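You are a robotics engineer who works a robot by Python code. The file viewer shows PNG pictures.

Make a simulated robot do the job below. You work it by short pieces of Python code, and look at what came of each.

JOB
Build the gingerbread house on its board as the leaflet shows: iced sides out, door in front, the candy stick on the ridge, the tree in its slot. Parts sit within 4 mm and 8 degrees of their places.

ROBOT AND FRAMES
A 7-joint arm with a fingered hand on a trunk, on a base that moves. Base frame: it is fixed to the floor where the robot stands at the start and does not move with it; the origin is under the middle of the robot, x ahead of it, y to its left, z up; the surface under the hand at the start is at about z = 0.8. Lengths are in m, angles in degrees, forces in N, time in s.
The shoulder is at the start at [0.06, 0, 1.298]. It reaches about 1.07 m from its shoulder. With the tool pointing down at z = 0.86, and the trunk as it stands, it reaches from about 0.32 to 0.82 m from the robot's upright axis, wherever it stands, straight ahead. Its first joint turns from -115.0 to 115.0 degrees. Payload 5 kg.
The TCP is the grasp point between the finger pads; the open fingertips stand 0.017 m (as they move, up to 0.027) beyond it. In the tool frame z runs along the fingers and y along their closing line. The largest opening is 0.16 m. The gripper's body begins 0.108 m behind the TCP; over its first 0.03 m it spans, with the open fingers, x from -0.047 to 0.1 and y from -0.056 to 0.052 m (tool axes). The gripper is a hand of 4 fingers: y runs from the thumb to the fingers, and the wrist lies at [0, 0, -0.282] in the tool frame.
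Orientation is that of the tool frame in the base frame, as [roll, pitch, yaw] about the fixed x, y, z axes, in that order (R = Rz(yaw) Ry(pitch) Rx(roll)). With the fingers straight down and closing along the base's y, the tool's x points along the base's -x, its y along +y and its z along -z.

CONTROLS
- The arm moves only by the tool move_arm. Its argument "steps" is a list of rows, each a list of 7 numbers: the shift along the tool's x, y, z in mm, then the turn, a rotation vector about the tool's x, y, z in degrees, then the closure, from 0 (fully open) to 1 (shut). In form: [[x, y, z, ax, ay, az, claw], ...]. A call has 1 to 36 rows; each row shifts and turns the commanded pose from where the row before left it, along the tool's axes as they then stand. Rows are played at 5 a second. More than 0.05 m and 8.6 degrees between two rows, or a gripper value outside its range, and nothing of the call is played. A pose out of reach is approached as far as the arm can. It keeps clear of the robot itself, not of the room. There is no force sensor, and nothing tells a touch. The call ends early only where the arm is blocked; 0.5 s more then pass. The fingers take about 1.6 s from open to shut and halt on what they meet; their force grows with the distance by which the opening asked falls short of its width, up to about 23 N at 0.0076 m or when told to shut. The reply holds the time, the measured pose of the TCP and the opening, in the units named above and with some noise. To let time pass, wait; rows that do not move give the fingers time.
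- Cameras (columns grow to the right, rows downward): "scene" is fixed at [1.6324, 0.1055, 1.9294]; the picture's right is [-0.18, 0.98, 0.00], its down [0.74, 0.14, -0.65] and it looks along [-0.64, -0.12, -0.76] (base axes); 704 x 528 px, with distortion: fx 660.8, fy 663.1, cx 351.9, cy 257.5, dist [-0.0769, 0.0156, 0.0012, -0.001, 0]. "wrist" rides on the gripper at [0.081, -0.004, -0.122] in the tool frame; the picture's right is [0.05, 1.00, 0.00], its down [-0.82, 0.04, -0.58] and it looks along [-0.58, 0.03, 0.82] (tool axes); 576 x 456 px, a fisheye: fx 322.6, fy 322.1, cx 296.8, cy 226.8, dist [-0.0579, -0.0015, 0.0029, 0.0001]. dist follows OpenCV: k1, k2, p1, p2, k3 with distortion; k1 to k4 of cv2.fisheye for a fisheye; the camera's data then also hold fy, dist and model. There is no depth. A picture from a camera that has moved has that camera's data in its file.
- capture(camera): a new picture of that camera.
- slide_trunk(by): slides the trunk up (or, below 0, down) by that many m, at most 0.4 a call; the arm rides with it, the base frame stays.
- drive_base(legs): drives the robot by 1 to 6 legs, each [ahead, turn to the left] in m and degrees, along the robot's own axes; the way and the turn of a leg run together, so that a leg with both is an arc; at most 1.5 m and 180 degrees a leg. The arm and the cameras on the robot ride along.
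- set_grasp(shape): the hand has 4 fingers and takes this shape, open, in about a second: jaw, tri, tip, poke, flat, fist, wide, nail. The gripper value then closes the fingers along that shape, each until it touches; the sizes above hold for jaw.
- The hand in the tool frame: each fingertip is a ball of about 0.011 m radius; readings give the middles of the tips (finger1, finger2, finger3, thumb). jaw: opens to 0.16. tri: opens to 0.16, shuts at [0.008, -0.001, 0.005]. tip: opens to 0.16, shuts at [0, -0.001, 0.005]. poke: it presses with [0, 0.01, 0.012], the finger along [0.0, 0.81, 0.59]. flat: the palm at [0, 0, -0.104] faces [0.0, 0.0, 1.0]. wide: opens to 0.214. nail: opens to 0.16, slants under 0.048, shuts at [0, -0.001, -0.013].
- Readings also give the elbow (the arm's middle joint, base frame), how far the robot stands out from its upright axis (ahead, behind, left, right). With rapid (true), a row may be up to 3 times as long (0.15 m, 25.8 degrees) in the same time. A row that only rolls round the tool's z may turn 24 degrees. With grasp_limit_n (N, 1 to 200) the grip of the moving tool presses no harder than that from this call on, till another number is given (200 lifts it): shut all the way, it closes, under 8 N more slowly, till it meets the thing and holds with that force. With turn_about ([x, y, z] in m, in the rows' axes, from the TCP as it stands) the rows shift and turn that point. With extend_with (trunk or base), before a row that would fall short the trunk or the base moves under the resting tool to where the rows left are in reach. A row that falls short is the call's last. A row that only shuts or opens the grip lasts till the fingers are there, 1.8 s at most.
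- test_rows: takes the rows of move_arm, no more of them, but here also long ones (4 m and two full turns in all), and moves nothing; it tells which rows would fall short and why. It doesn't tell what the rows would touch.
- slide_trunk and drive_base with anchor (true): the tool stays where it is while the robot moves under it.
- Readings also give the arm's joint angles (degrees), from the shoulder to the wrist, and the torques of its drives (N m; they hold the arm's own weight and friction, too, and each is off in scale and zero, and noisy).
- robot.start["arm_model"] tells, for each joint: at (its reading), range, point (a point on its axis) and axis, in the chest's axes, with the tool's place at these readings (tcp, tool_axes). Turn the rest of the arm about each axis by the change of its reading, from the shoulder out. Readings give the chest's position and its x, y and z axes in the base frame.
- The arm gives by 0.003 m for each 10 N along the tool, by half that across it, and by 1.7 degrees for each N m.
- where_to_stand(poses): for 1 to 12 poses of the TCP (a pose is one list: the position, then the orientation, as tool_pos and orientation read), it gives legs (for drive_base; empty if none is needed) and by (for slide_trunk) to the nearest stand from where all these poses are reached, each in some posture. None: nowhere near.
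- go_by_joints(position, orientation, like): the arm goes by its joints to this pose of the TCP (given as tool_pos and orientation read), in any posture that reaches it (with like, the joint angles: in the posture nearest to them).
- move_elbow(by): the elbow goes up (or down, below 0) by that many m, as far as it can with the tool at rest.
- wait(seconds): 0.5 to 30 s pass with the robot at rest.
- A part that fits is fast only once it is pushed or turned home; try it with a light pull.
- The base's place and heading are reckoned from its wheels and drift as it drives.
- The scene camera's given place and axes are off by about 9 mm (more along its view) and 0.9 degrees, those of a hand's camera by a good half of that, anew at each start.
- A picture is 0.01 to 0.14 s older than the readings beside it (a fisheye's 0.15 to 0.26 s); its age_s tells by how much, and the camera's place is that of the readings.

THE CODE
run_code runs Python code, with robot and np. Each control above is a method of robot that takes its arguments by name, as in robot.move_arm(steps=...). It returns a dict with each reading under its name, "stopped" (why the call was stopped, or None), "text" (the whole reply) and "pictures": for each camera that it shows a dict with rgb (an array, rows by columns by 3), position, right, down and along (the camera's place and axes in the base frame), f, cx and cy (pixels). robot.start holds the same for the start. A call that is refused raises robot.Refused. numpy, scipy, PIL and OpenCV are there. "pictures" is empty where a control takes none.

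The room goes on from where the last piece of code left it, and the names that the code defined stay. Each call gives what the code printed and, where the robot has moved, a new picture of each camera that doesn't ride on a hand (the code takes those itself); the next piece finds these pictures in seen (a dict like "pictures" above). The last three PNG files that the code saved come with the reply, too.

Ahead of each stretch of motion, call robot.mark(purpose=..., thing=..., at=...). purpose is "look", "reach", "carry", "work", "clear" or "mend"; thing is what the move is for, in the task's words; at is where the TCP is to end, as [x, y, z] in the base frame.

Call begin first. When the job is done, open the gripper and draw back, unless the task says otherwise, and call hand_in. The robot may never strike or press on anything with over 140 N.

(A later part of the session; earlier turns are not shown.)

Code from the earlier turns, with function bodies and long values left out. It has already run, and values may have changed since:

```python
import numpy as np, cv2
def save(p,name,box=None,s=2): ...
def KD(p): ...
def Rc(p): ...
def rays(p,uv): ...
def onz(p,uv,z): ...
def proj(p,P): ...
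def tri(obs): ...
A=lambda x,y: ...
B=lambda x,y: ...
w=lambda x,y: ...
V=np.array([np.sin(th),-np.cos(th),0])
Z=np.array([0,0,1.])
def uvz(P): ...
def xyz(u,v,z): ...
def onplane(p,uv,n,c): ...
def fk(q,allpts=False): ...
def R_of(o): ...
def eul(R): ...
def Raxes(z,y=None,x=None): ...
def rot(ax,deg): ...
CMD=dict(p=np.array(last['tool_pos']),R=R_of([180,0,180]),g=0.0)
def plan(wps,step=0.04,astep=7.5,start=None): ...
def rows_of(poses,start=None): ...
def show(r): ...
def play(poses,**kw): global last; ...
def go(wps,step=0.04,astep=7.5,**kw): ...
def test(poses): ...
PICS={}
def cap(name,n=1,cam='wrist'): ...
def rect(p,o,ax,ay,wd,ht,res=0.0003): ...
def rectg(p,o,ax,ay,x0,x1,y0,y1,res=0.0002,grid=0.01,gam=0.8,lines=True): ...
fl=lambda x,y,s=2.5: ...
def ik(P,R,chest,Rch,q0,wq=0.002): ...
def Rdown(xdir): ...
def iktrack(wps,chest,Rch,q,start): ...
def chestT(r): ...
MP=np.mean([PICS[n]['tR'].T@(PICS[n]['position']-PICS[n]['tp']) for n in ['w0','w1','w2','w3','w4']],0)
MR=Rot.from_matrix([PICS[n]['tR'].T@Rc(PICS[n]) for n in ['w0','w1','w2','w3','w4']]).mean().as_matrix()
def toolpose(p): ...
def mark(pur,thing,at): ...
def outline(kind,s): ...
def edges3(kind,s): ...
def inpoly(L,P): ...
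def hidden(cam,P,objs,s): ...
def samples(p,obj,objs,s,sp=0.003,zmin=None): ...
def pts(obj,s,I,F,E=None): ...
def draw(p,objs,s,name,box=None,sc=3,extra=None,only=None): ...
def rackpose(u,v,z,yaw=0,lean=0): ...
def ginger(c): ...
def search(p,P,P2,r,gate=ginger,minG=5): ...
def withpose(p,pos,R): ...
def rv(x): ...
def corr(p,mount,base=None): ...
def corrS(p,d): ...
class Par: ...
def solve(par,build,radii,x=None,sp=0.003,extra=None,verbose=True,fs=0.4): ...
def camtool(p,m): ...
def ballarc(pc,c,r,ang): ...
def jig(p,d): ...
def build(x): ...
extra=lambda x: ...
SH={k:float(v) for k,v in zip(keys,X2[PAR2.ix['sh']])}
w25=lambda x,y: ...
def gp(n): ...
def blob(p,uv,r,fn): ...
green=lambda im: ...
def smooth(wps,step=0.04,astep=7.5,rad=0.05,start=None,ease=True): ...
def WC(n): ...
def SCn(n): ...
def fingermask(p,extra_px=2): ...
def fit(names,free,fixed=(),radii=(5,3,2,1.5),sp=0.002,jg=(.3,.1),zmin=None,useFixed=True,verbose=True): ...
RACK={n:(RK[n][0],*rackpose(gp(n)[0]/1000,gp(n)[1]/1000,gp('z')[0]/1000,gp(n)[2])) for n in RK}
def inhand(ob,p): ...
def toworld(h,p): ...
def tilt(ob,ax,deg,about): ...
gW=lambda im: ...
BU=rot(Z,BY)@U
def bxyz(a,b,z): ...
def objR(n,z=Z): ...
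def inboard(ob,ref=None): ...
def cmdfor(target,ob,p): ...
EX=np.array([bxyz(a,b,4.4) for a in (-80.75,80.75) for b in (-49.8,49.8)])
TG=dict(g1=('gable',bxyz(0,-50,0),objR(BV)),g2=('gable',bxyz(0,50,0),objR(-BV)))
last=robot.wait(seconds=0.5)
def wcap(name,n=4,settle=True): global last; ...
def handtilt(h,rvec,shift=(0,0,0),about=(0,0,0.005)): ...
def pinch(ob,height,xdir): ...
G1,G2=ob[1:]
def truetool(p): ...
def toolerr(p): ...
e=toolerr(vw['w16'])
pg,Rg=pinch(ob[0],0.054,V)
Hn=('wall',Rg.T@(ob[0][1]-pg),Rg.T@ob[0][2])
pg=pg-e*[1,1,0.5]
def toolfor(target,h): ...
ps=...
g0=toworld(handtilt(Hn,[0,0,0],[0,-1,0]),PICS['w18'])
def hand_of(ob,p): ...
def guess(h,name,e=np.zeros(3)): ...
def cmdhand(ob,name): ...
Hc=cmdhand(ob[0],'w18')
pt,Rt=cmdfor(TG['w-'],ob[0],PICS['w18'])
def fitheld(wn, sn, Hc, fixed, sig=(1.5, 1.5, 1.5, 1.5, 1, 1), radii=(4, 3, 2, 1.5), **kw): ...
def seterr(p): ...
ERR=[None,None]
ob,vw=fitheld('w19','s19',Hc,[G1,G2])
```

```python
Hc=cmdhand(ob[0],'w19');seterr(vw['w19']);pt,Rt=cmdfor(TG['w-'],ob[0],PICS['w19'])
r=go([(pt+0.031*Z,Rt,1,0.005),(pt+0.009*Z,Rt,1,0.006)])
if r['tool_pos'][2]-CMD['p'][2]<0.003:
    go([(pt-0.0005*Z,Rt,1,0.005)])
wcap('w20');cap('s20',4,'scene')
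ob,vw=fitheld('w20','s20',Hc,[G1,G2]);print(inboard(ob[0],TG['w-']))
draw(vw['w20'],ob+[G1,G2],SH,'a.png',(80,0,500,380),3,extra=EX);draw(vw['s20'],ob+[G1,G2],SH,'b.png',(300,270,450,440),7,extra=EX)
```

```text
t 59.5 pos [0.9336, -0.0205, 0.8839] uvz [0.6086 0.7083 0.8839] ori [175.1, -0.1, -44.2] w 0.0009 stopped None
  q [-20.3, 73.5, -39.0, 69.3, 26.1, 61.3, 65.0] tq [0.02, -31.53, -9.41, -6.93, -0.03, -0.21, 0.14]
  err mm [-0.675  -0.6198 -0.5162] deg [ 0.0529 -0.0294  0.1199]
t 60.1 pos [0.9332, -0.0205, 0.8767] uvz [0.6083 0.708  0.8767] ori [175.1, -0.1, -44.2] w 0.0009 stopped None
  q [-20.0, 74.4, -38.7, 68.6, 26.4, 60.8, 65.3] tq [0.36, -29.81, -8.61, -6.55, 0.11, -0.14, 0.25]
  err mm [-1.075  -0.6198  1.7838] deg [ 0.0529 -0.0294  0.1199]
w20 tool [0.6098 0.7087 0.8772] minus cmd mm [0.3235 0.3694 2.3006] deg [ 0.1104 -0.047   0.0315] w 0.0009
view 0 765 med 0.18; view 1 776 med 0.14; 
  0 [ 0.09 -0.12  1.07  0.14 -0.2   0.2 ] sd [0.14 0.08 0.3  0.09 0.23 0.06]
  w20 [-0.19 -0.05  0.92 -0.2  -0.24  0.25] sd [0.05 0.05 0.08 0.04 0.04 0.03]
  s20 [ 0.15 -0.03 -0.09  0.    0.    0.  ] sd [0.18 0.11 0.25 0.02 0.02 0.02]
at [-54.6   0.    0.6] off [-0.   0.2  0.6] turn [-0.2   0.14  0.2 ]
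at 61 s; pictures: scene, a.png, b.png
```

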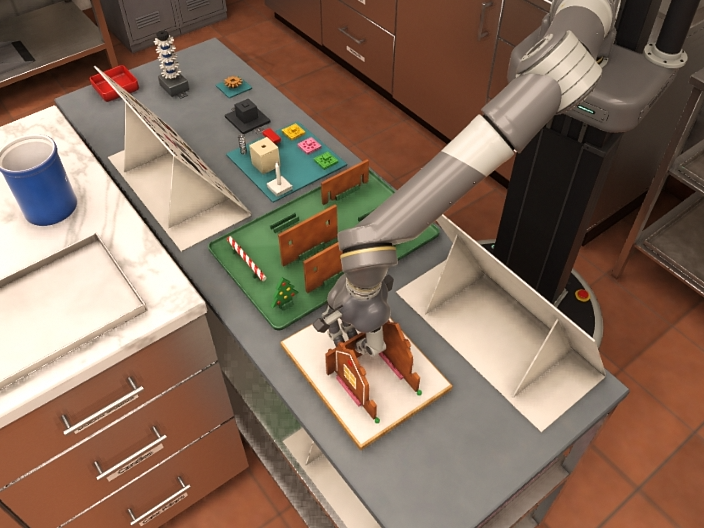

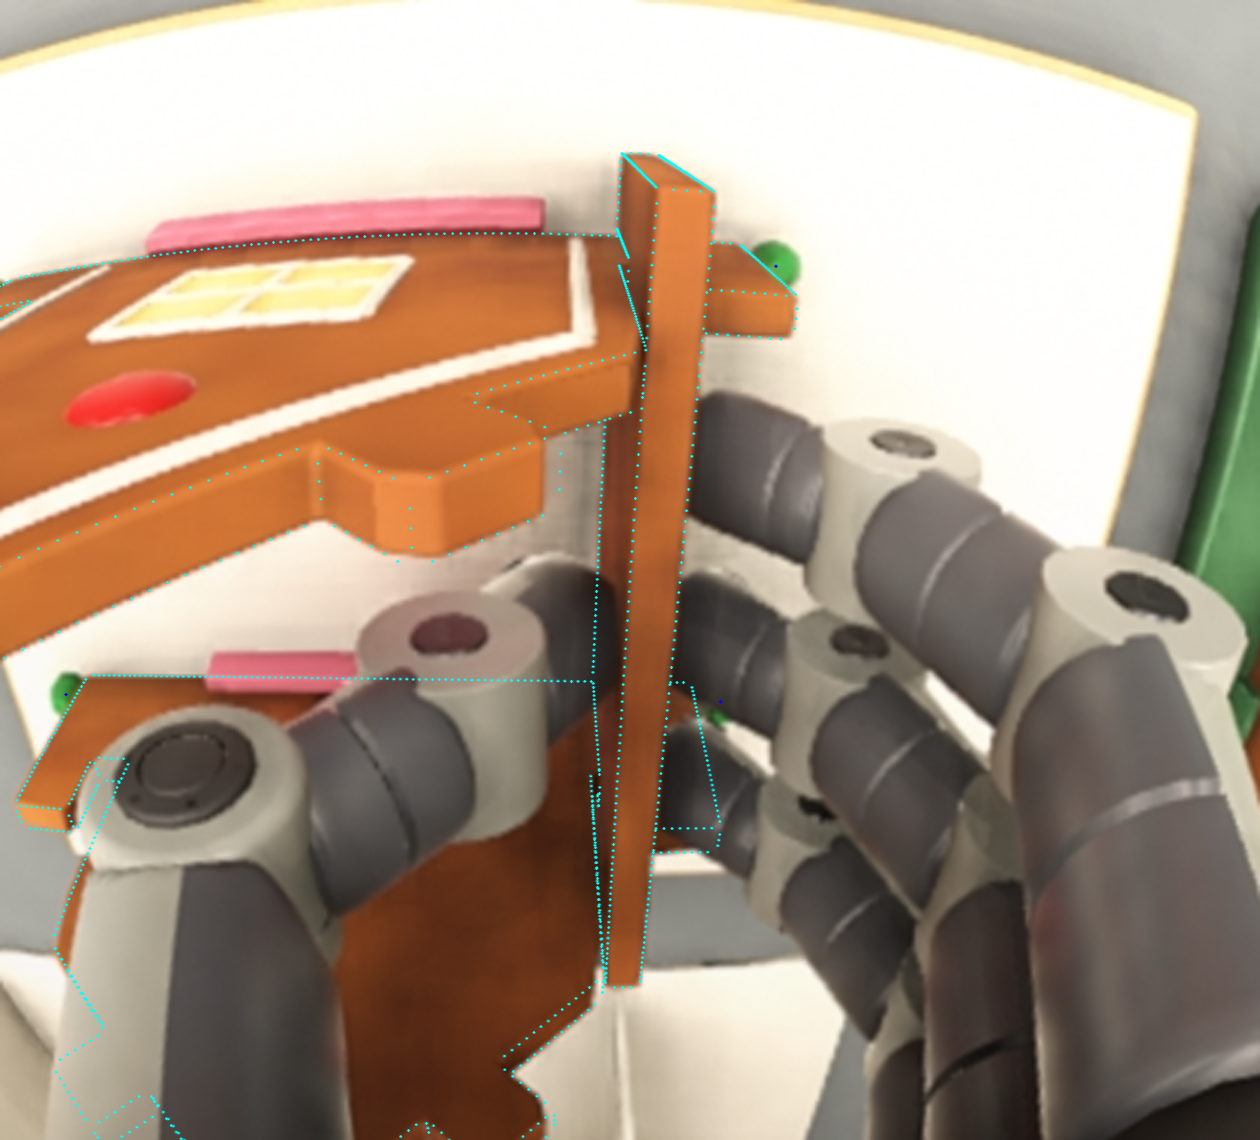

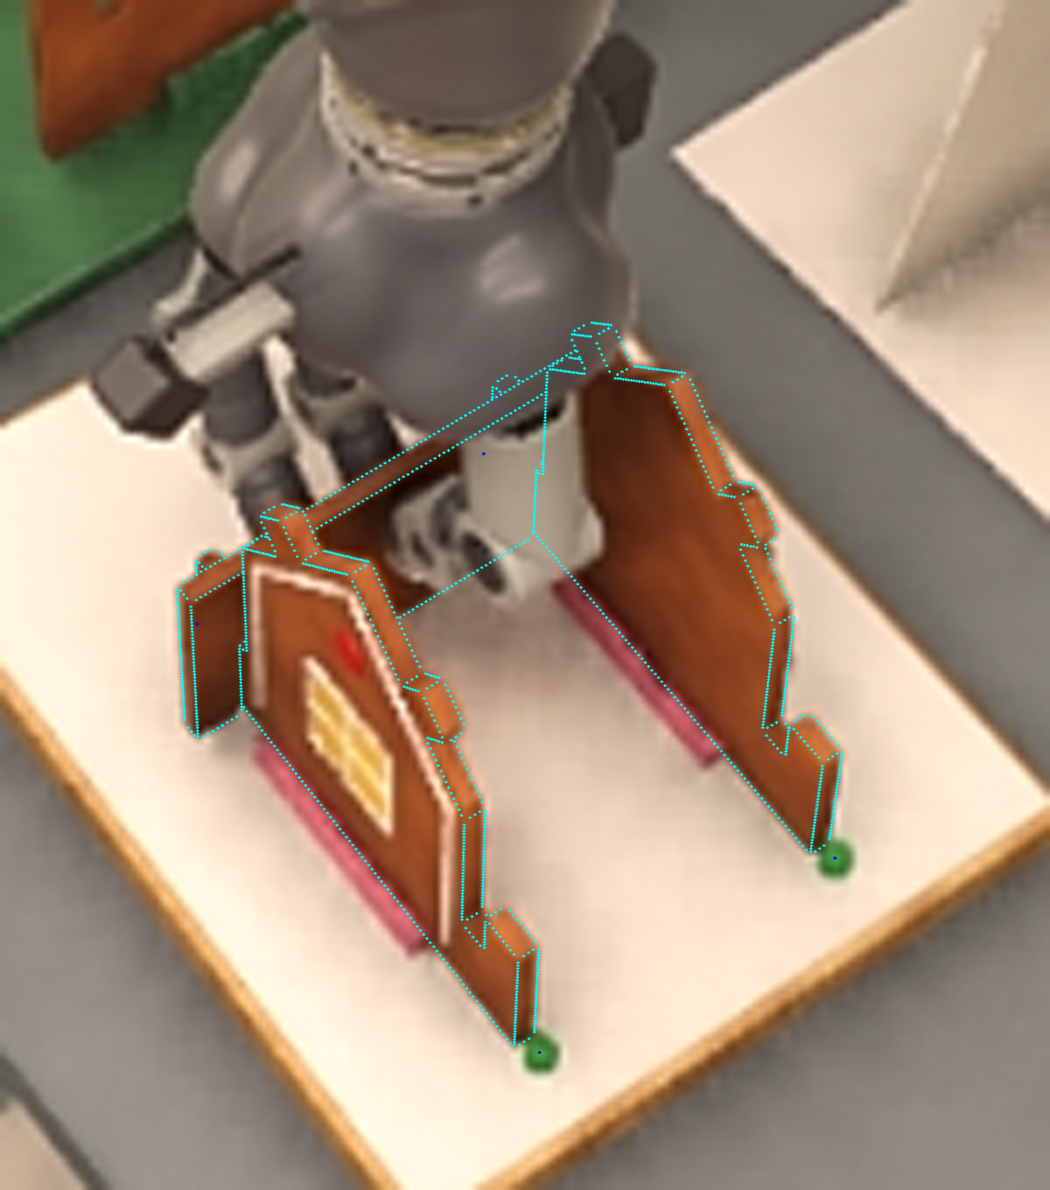

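```python
WM=ob[0]
pg,Rg=pinch(RACK['wB'],0.054,V);p0=CMD['p'].copy()
mark('clear','side wall',p0+0.1*Z)
play(plan([(None,None,0.8)]))
mark('reach','second side wall',pg)
play(smooth([(p0+0.1*Z,None,0.8),(xyz(.45,.63,0.985),Rg,0.78),(xyz(.25,.45,0.96),Rg,0.78),(pg+0.05*Z-e*[1,1,0.5],Rg,0.78)],rad=0.03))
wcap('w21');cap('s21',4,'scene')
ob,vw=fit(['w21','s21'],[(*RACK['wB'],[1,1,1,.3,.3,.5]),(*G1,[1,1,.3,2,.3,1]),(*G2,[1,1,.3,2,.3,1]),(*WM,[1,1,1,2,1,1])],[RACK[k] for k in ('r1','r2')],radii=(4,3,2,1.5),zmin=0.011,sp=0.003,jg=(1.5,.3))
G1,G2,WM=ob[1:];print(inboard(G1,TG['g1']));print(inboard(G2,TG['g2']));print(inboard(WM,TG['w-']),uvz(ob[0][1]))
e=toolerr(vw['w21'])
draw(vw['w21'],ob+[RACK[k] for k in ('r1','r2')],SH,'a.png',None,2);draw(vw['s21'],ob,SH,'b.png',(300,290,450,440),7,extra=EX)
```

```text
t 61.9 pos [0.9342, -0.021, 0.8747] uvz [0.6086 0.709  0.8747] ori [175.1, -0.1, -44.2] w 0.032 stopped None
  q [-20.0, 74.5, -38.6, 68.7, 26.5, 60.6, 65.3] tq [0.47, -30.7, -8.87, -7.64, 0.04, -0.09, 0.22]
  err mm [-0.075  -1.1198 -0.2162] deg [ 0.0529 -0.0294  0.1199]
t 65.8 pos [0.4596, -0.1246, 0.9124] uvz [0.2144 0.4252 0.9124] ori [176.0, 0.1, -43.5] w 0.0348 stopped None
  q [22.1, 48.5, -29.7, 116.9, 42.1, 28.4, 8.0] tq [-0.26, -23.22, -6.36, -4.41, 0.18, -0.24, 0.21]
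  err mm [ 0.4104 -0.8441 -0.5803] deg [ 0.0688  0.0726 -0.0912]
w21 tool [0.2148 0.4251 0.9127] minus cmd mm [ 0.046   0.8226 -0.2674] deg [-0.0443  0.0618 -0.0541] w 0.0348
view 0 295 med 0.10; view 1 1207 med 0.10; 
  0 [ 0.51  0.4   0.36  0.09 -0.03 -0.09] sd [0.28 0.31 0.4  0.15 0.22 0.09]
  1 [ 0.02 -0.02  0.01 -0.03  0.02 -0.08] sd [0.3  0.28 0.29 0.22 0.24 0.22]
  2 [ 0.03  0.48  0.01  0.21 -0.11 -0.64] sd [0.33 0.28 0.3  0.22 0.25 0.22]
  3 [-0.06 -0.24  0.1  -0.49 -0.41  0.29] sd [0.44 0.53 0.87 0.58 0.59 0.37]
  w21 [ 1.21 -2.13  1.01 -0.17  0.03 -0.02] sd [0.33 0.23 0.44 0.11 0.12 0.07]
  s21 [ 0.03 -0.04 -0.   -0.    0.   -0.  ] sd [0.21 0.11 0.23 0.02 0.02 0.02]
at [  0.2 -50.3   0. ] off [ 0.2 -0.3  0. ] turn [ 0.12  0.04 -0.37]
at [ 0.2 49.1 -0. ] off [ 0.2 -0.9 -0. ] turn [ 0.32  0.13 -0.74]
at [-55.2   0.2   0.7] off [-0.6  0.4  0.7] turn [-0.61 -0.34  0.49] [0.2146 0.4271 0.8051]
true tool minus cmd [-0.7238  3.1459  0.7448] [-0.1334 -0.0846 -0.0764]
at 66 s; pictures: scene, a.png, b.png
```

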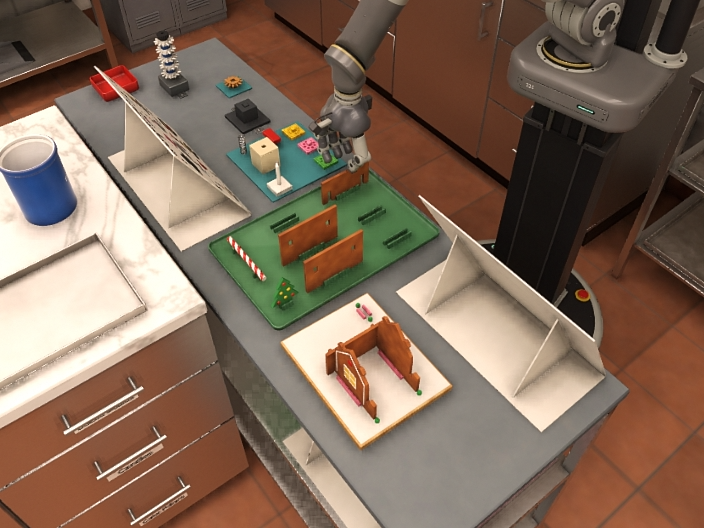

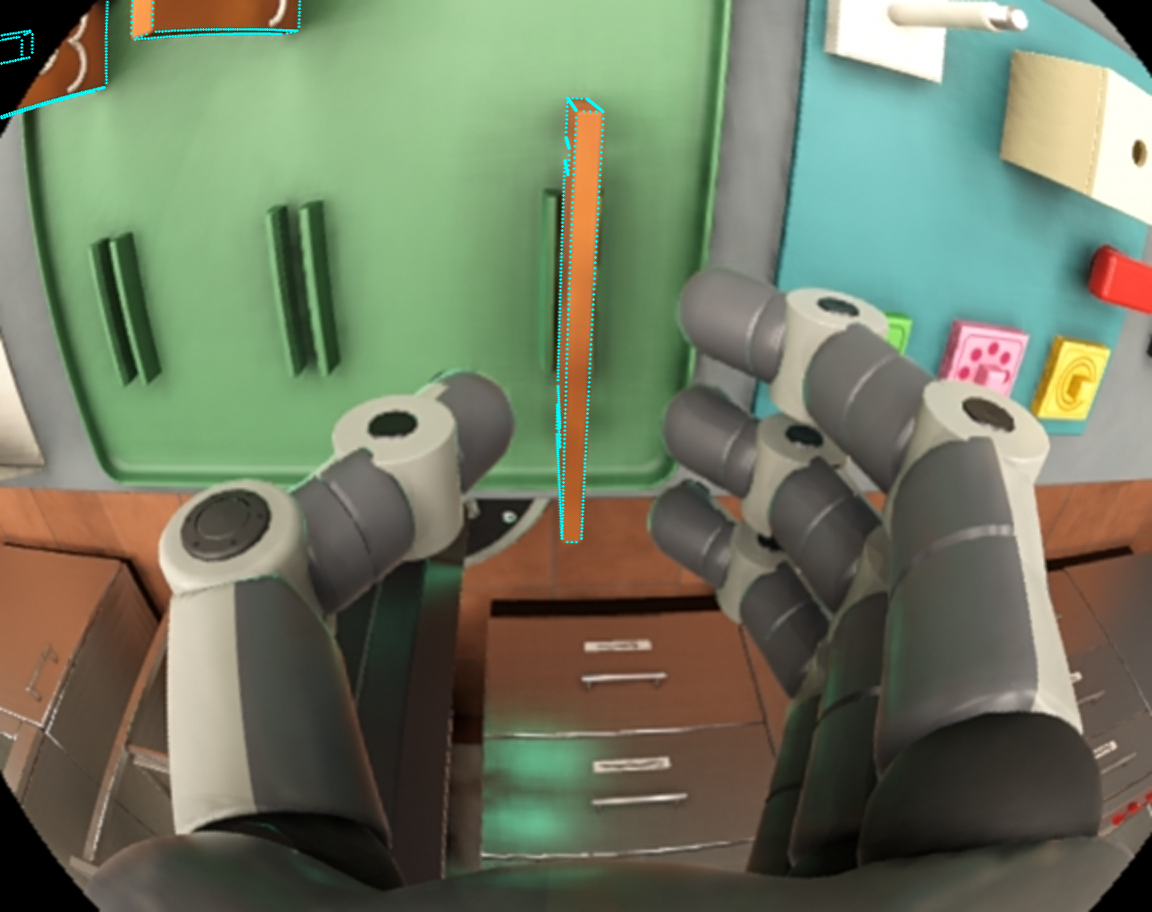

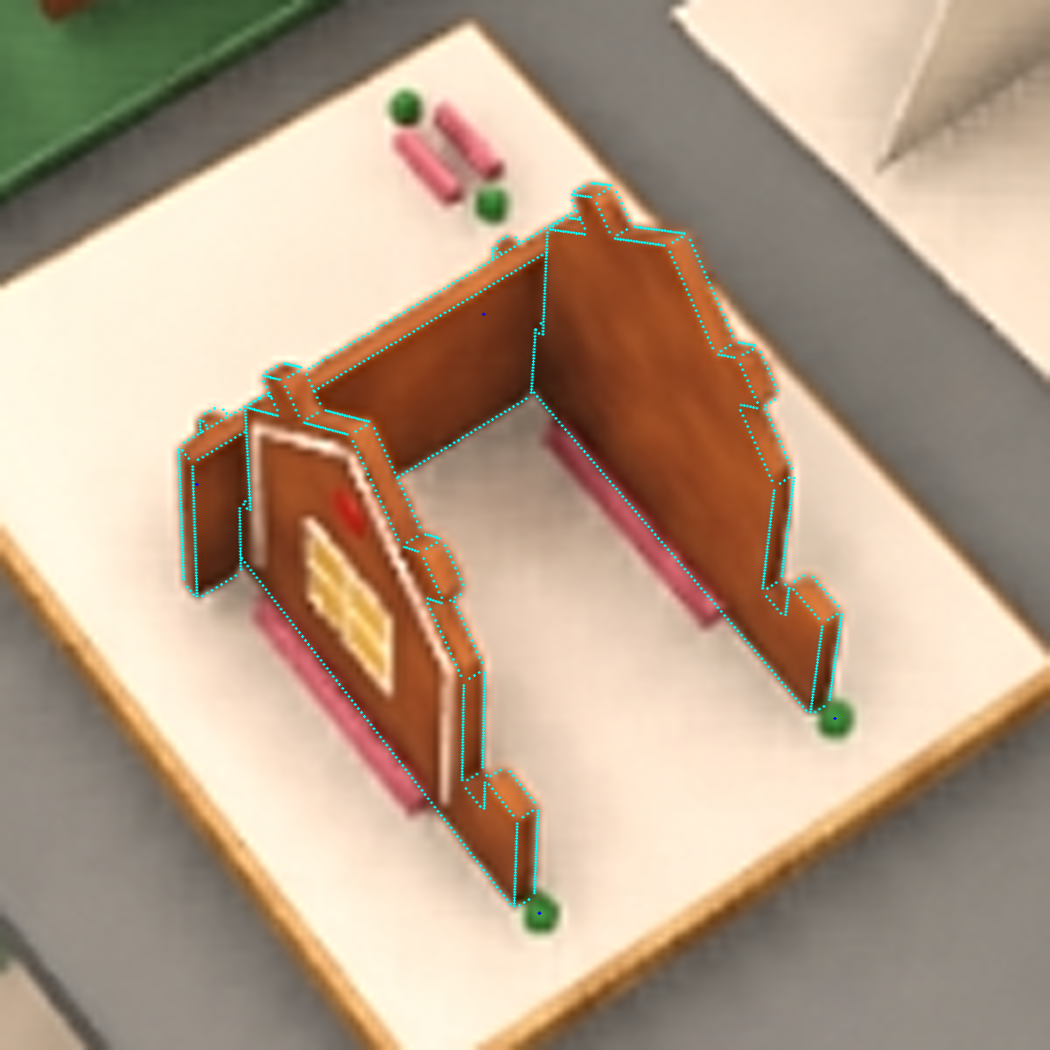

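```python
pg,Rg=pinch(ob[0],0.054,V);Hn=('wall',Rg.T@(ob[0][1]-pg),Rg.T@ob[0][2]);pg=pg-e*[1,1,0.5]
mark('reach','second side wall',pg)
go([(pg+0.008*Z,Rg,0.82,0.025),(pg,Rg,0.82),(None,None,1.0)],grasp_limit_n=12)
print(last['fingertips'])
Hn=handtilt(Hn,[1,0,0])
pt,Rt=toolfor(TG['w+'],Hn)
wcap('w22',settle=False);save(PICS['w22'],'a.png',(150,0,500,400),2)
ps=smooth([(CMD['p']+0.08*Z,None,1),(xyz(.29,.55,1.01),rot(Z,45)@Rg,1),(xyz(.50,.69,1.04),rot(Z,115)@Rg,1),(pt+0.16*Z+0.015*BU,Rt,1),(pt+0.06*Z+0.003*BU,Rt,1)],rad=0.025,astep=8.2)
test(ps);print(uvz(pt),eul(Rt),len(ps))
```

```text
t 69.0 pos [0.4574, -0.1257, 0.8648] uvz [0.2121 0.4243 0.8648] ori [176.0, 0.1, -43.5] w 0.003 stopped None
  q [26.7, 53.9, -24.1, 114.6, 47.5, 22.8, 5.7] tq [-0.5, -23.7, -5.99, -4.08, 0.04, -0.08, 0.25]
  err mm [-1.1973 -1.9037  1.0438] deg [ 0.0259  0.1613 -0.0004]
[[0.0304, 0.0125, 0.0055], [0.0002, 0.0113, 0.0068], [-0.029, 0.0111, 0.0056], [0.0002, -0.0157, 0.0037]]
w22 tool [0.2139 0.4244 0.8649] minus cmd mm [-0.4823  0.5012  1.1284] deg [ 0.1092 -0.0657 -0.0259] w 0.003
every row is in reach
fingertips at the last pose, as now bent (base frame): [[1.002, 0.087, 0.932], [1.023, 0.065, 0.931], [1.044, 0.044, 0.932], [1.004, 0.047, 0.931]]
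[0.7189 0.7168 0.8771] [175.       0.     134.6335] 28
at 69 s; pictures: scene, a.png
```

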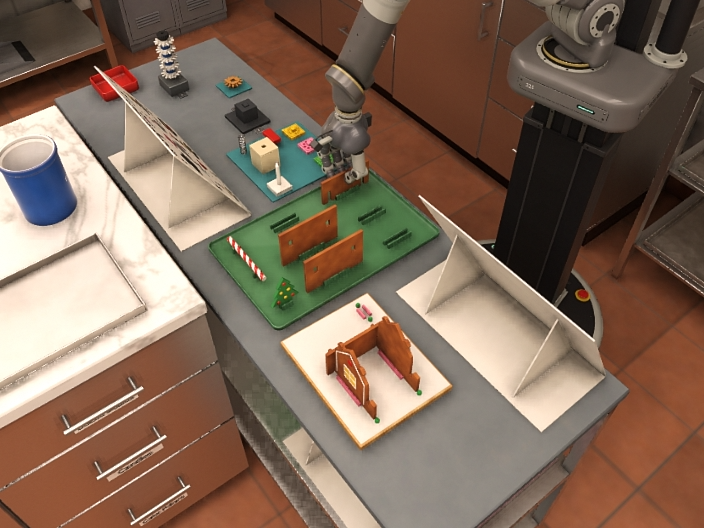

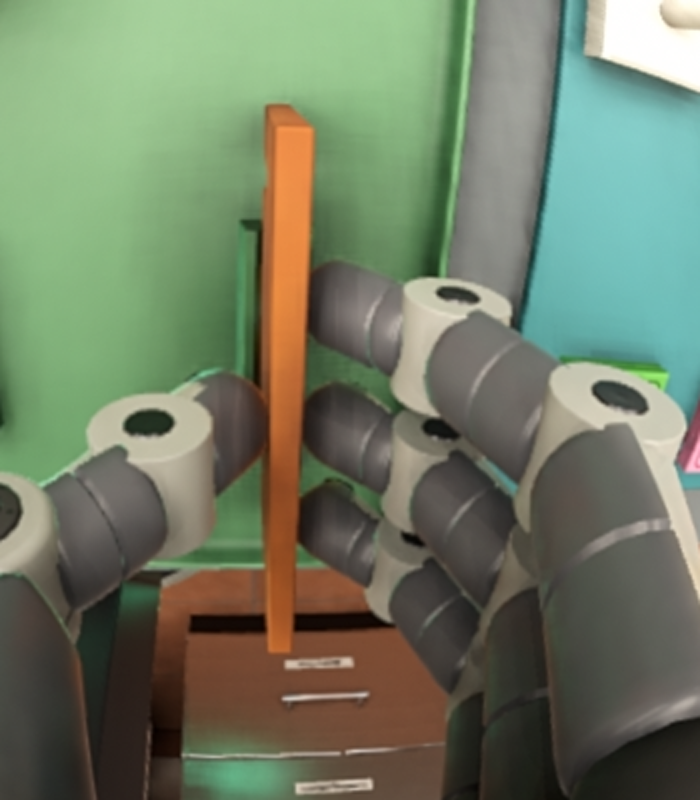

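```python
mark('carry','second side wall',pt)
play(ps)
wcap('w23');cap('s23',4,'scene');print(last['fingertips'])
ERR[:]=[xyz(0,0,0.0005),np.eye(3)]
ob,vw=fitheld('w23','s23',Hn,[G1,G2,WM],sig=(2,2,2,3,1.5,1.5),radii=(6,5,4,3,2,1.5));print(inboard(ob[0],TG['w+']));toolerr(vw['w23'])
draw(vw['w23'],ob+[G1,G2,WM],SH,'a.png',(80,0,500,380),3,extra=EX);draw(vw['s23'],ob+[G1,G2,WM],SH,'b.png',(300,290,450,440),7,extra=EX)
```

```text
t 75.1 pos [1.0148, 0.0585, 0.9378] uvz [0.7216 0.7159 0.9378] ori [175.0, 0.1, 134.5] w 0.0018 stopped None
  q [-0.1, 63.9, 6.7, 65.4, -17.2, 57.5, -85.2] tq [0.34, -32.98, 1.03, -10.24, 0.4, -0.09, 0.24]
  err mm [-1.028   0.5558  0.7353] deg [-0.0712 -0.0702 -0.1335]
w23 tool [0.7215 0.7163 0.9381] minus cmd mm [-0.3841 -0.6958  1.0814] deg [-0.1617 -0.0608 -0.1987] w 0.0018
[[0.0304, 0.0125, 0.0055], [0.0002, 0.0113, 0.0068], [-0.0289, 0.0095, 0.0059], [-0.0004, -0.014, 0.0048]]
view 0 904 med 0.17; view 1 744 med 0.15; 
  0 [ 1.91  1.3  -0.11 -0.16  0.09 -1.47] sd [0.13 0.08 0.35 0.08 0.22 0.06]
  w23 [-2.38  0.28 -0.15 -0.17  0.07 -0.01] sd [0.07 0.09 0.14 0.05 0.05 0.04]
  s23 [-0.15 -0.06  0.07  0.    0.   -0.  ] sd [0.18 0.11 0.26 0.02 0.02 0.02]
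at [56.7 -2.1 59.9] off [ 1.8 -1.9 59.9] turn [-0.09  0.16 -1.47]
true tool minus cmd [-1.3797 -1.9521  0.3546] [-0.0586 -0.1694 -0.006 ]
at 76 s; pictures: scene, a.png, b.png
```

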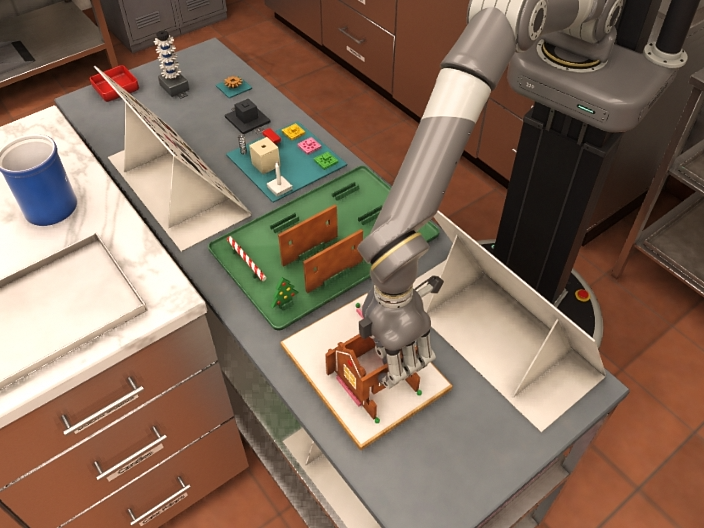

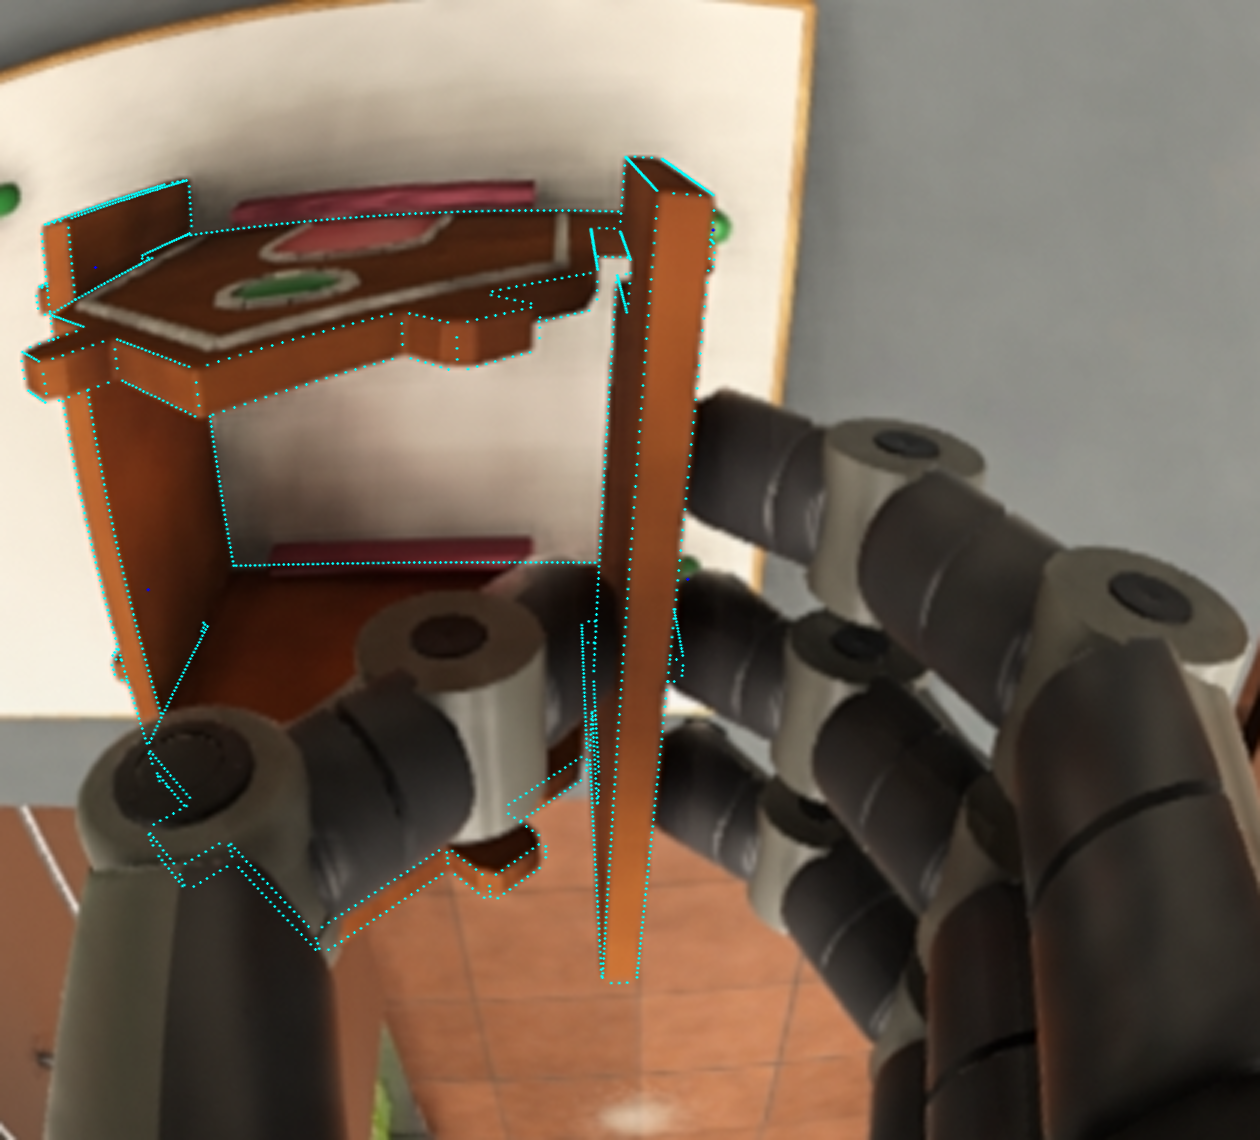

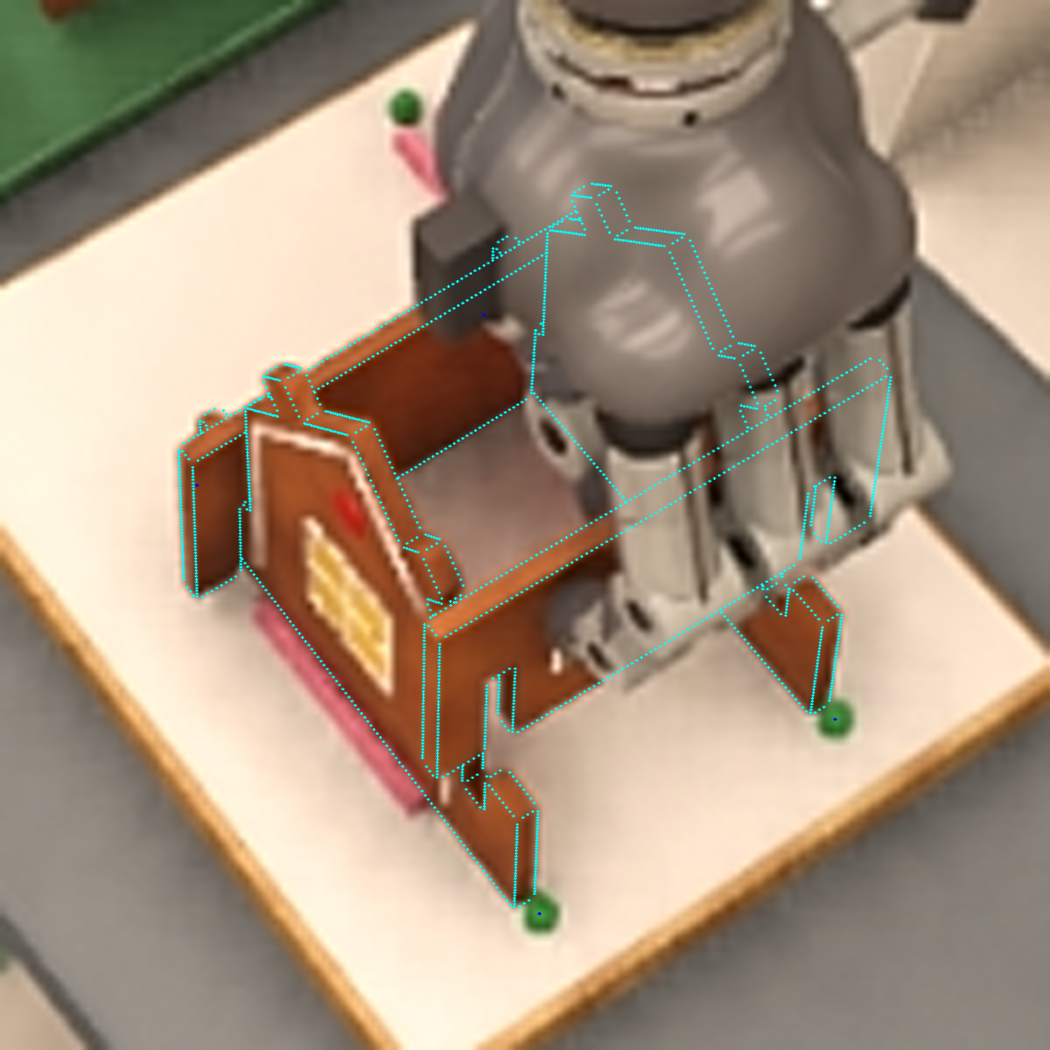

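```python
TG['w+']=('wall',bxyz(54.9,0,0),objR(-BU))
Hc=cmdhand(ob[0],'w23');seterr(vw['w23']);pt,Rt=cmdfor(TG['w+'],ob[0],PICS['w23'])
go([(pt+0.053*Z,Rt,1,0.008),(pt+0.035*Z,Rt,1,0.009)])
wcap('w24');cap('s24',4,'scene')
ob,vw=fitheld('w24','s24',Hc,[G1,G2,WM]);print(inboard(ob[0],TG['w+']))
draw(vw['w24'],ob+[G1,G2,WM],SH,'a.png',(80,0,500,380),3,extra=EX);draw(vw['s24'],ob+[G1,G2,WM],SH,'b.png',(300,290,450,440),7,extra=EX)
```

```text
t 76.6 pos [1.0165, 0.0544, 0.9128] uvz [0.7197 0.7199 0.9128] ori [175.2, 0.0, 136.3] w 0.0018 stopped None
  q [0.2, 66.9, 7.1, 63.3, -17.7, 56.8, -86.8] tq [0.58, -33.54, 0.9, -9.93, 0.36, -0.03, 0.27]
  err mm [ 0.3272 -0.9417  0.6374] deg [-0.0941 -0.0363  0.194 ]
w24 tool [0.7188 0.7198 0.9117] minus cmd mm [-1.4268  0.8111 -0.4537] deg [-0.104   0.0253  0.1847] w 0.0018
view 0 884 med 0.16; view 1 683 med 0.16; 
  0 [-0.6   0.25 -0.09 -0.04 -0.05  0.3 ] sd [0.13 0.07 0.33 0.08 0.21 0.06]
  w24 [ 0.19 -0.67  0.31  0.06 -0.05  0.33] sd [0.05 0.07 0.1  0.04 0.05 0.04]
  s24 [-0.13 -0.04  0.06  0.    0.   -0.  ] sd [0.18 0.11 0.26 0.02 0.02 0.02]
at [54.7  0.6 34.9] off [-0.2  0.6 34.9] turn [0.05 0.04 0.3 ]
at 77 s; pictures: scene, a.png, b.png
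```

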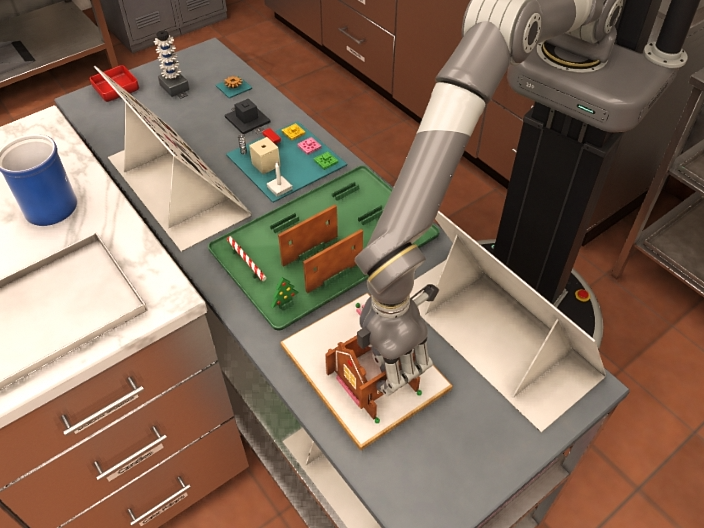

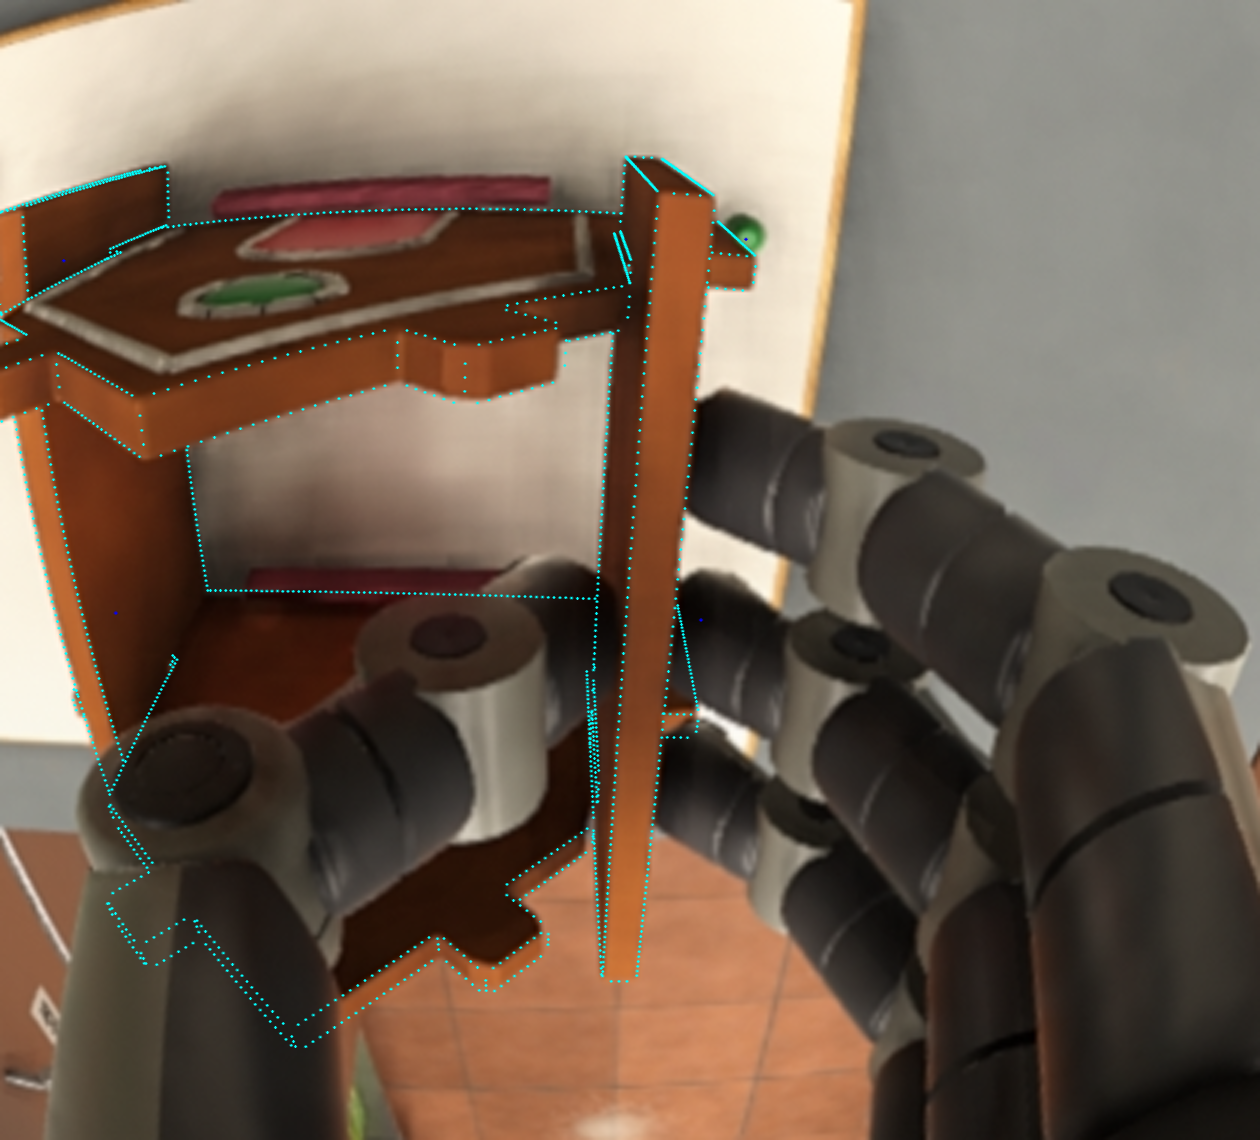

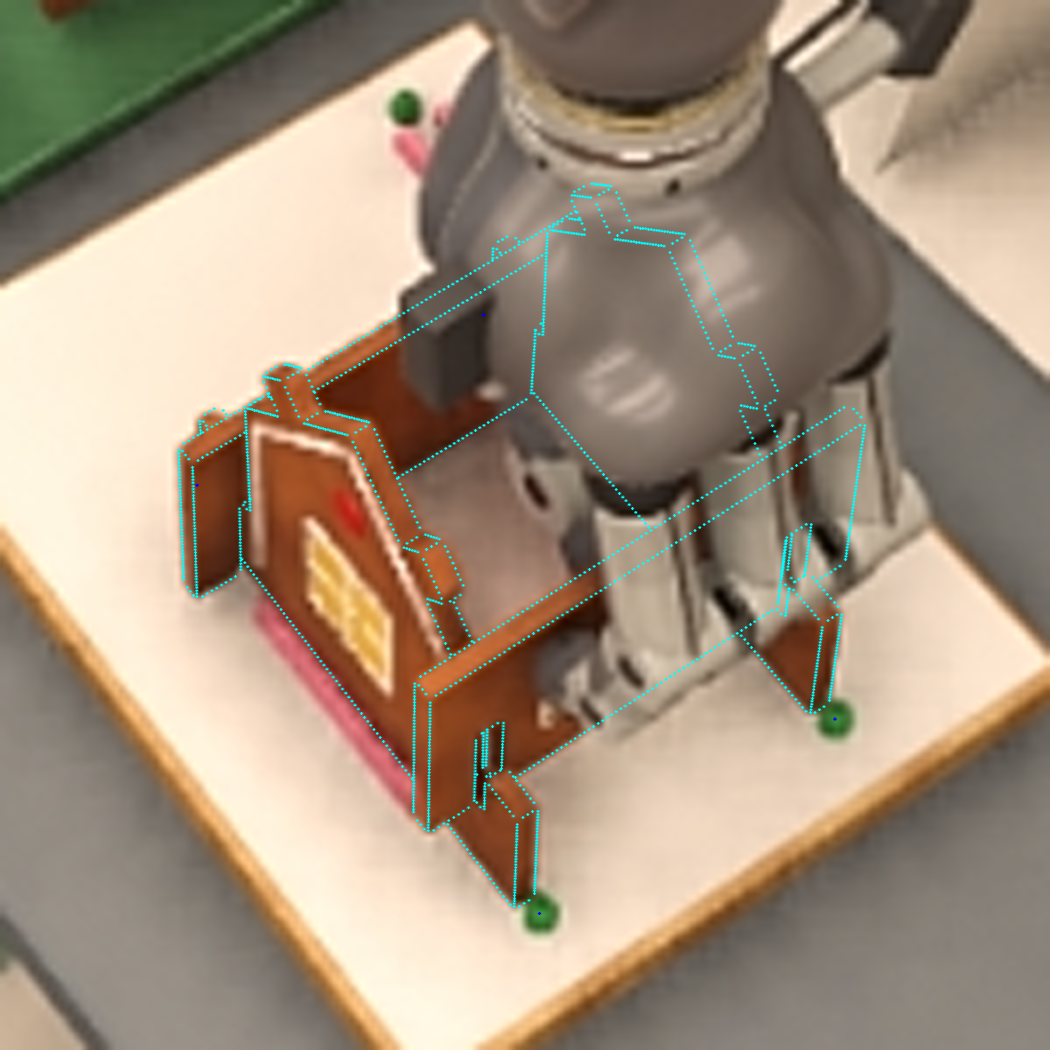

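```python
Hc=cmdhand(ob[0],'w24');seterr(vw['w24']);pt,Rt=cmdfor(TG['w+'],ob[0],PICS['w24'])
r=go([(pt+0.031*Z,Rt,1,0.005),(pt+0.009*Z,Rt,1,0.006)])
if r['tool_pos'][2]-CMD['p'][2]<0.0035:
    go([(pt+0.0000*Z,Rt,1,0.005)])
wcap('w25');cap('s25',4,'scene')
ob,vw=fitheld('w25','s25',Hc,[G1,G2,WM]);print(inboard(ob[0],TG['w+']))
draw(vw['w25'],ob+[G1,G2,WM],SH,'a.png',(80,0,500,380),3,extra=EX);draw(vw['s25'],ob+[G1,G2,WM],SH,'b.png',(300,290,450,440),7,extra=EX)
```

```text
t 78.5 pos [1.0143, 0.0551, 0.886] uvz [0.7188 0.7178 0.886 ] ori [175.3, 0.1, 135.8] w 0.0023 stopped None
  q [0.1, 69.5, 7.1, 62.4, -17.3, 54.8, -85.8] tq [0.1, -32.62, 0.8, -9.74, 0.3, -0.06, 0.27]
  err mm [-1.6301 -0.8532 -0.2498] deg [-0.1724 -0.0302 -0.0091]
t 79.2 pos [1.0153, 0.0554, 0.8786] uvz [0.7197 0.7183 0.8786] ori [175.2, -0.1, 135.8] w 0.0023 stopped None
  q [0.1, 70.5, 7.1, 61.6, -17.2, 54.3, -85.6] tq [0.03, -31.21, 0.62, -9.41, 0.17, -0.12, 0.24]
  err mm [-0.6301 -0.5532  1.3502] deg [ 0.0387  0.0435 -0.0091]
w25 tool [0.7196 0.719  0.8782] minus cmd mm [-0.8499  0.5703  0.9778] deg [-0.0787 -0.0013  0.0135] w 0.0023
view 0 784 med 0.19; view 1 624 med 0.19; 
  0 [ 0.33  0.26  0.23  0.33 -0.17 -0.24] sd [0.14 0.07 0.35 0.09 0.22 0.06]
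  w25 [-0.24  0.07  0.44  0.06  0.04 -0.32] sd [0.04 0.06 0.1  0.05 0.04 0.03]
  s25 [-0.04 -0.06  0.    0.    0.   -0.01] sd [0.19 0.11 0.26 0.02 0.02 0.02]
at [54.4 -0.4  0.2] off [-0.5 -0.4  0.2] turn [ 0.17 -0.33 -0.24]
at 80 s; pictures: scene, a.png, b.png
```

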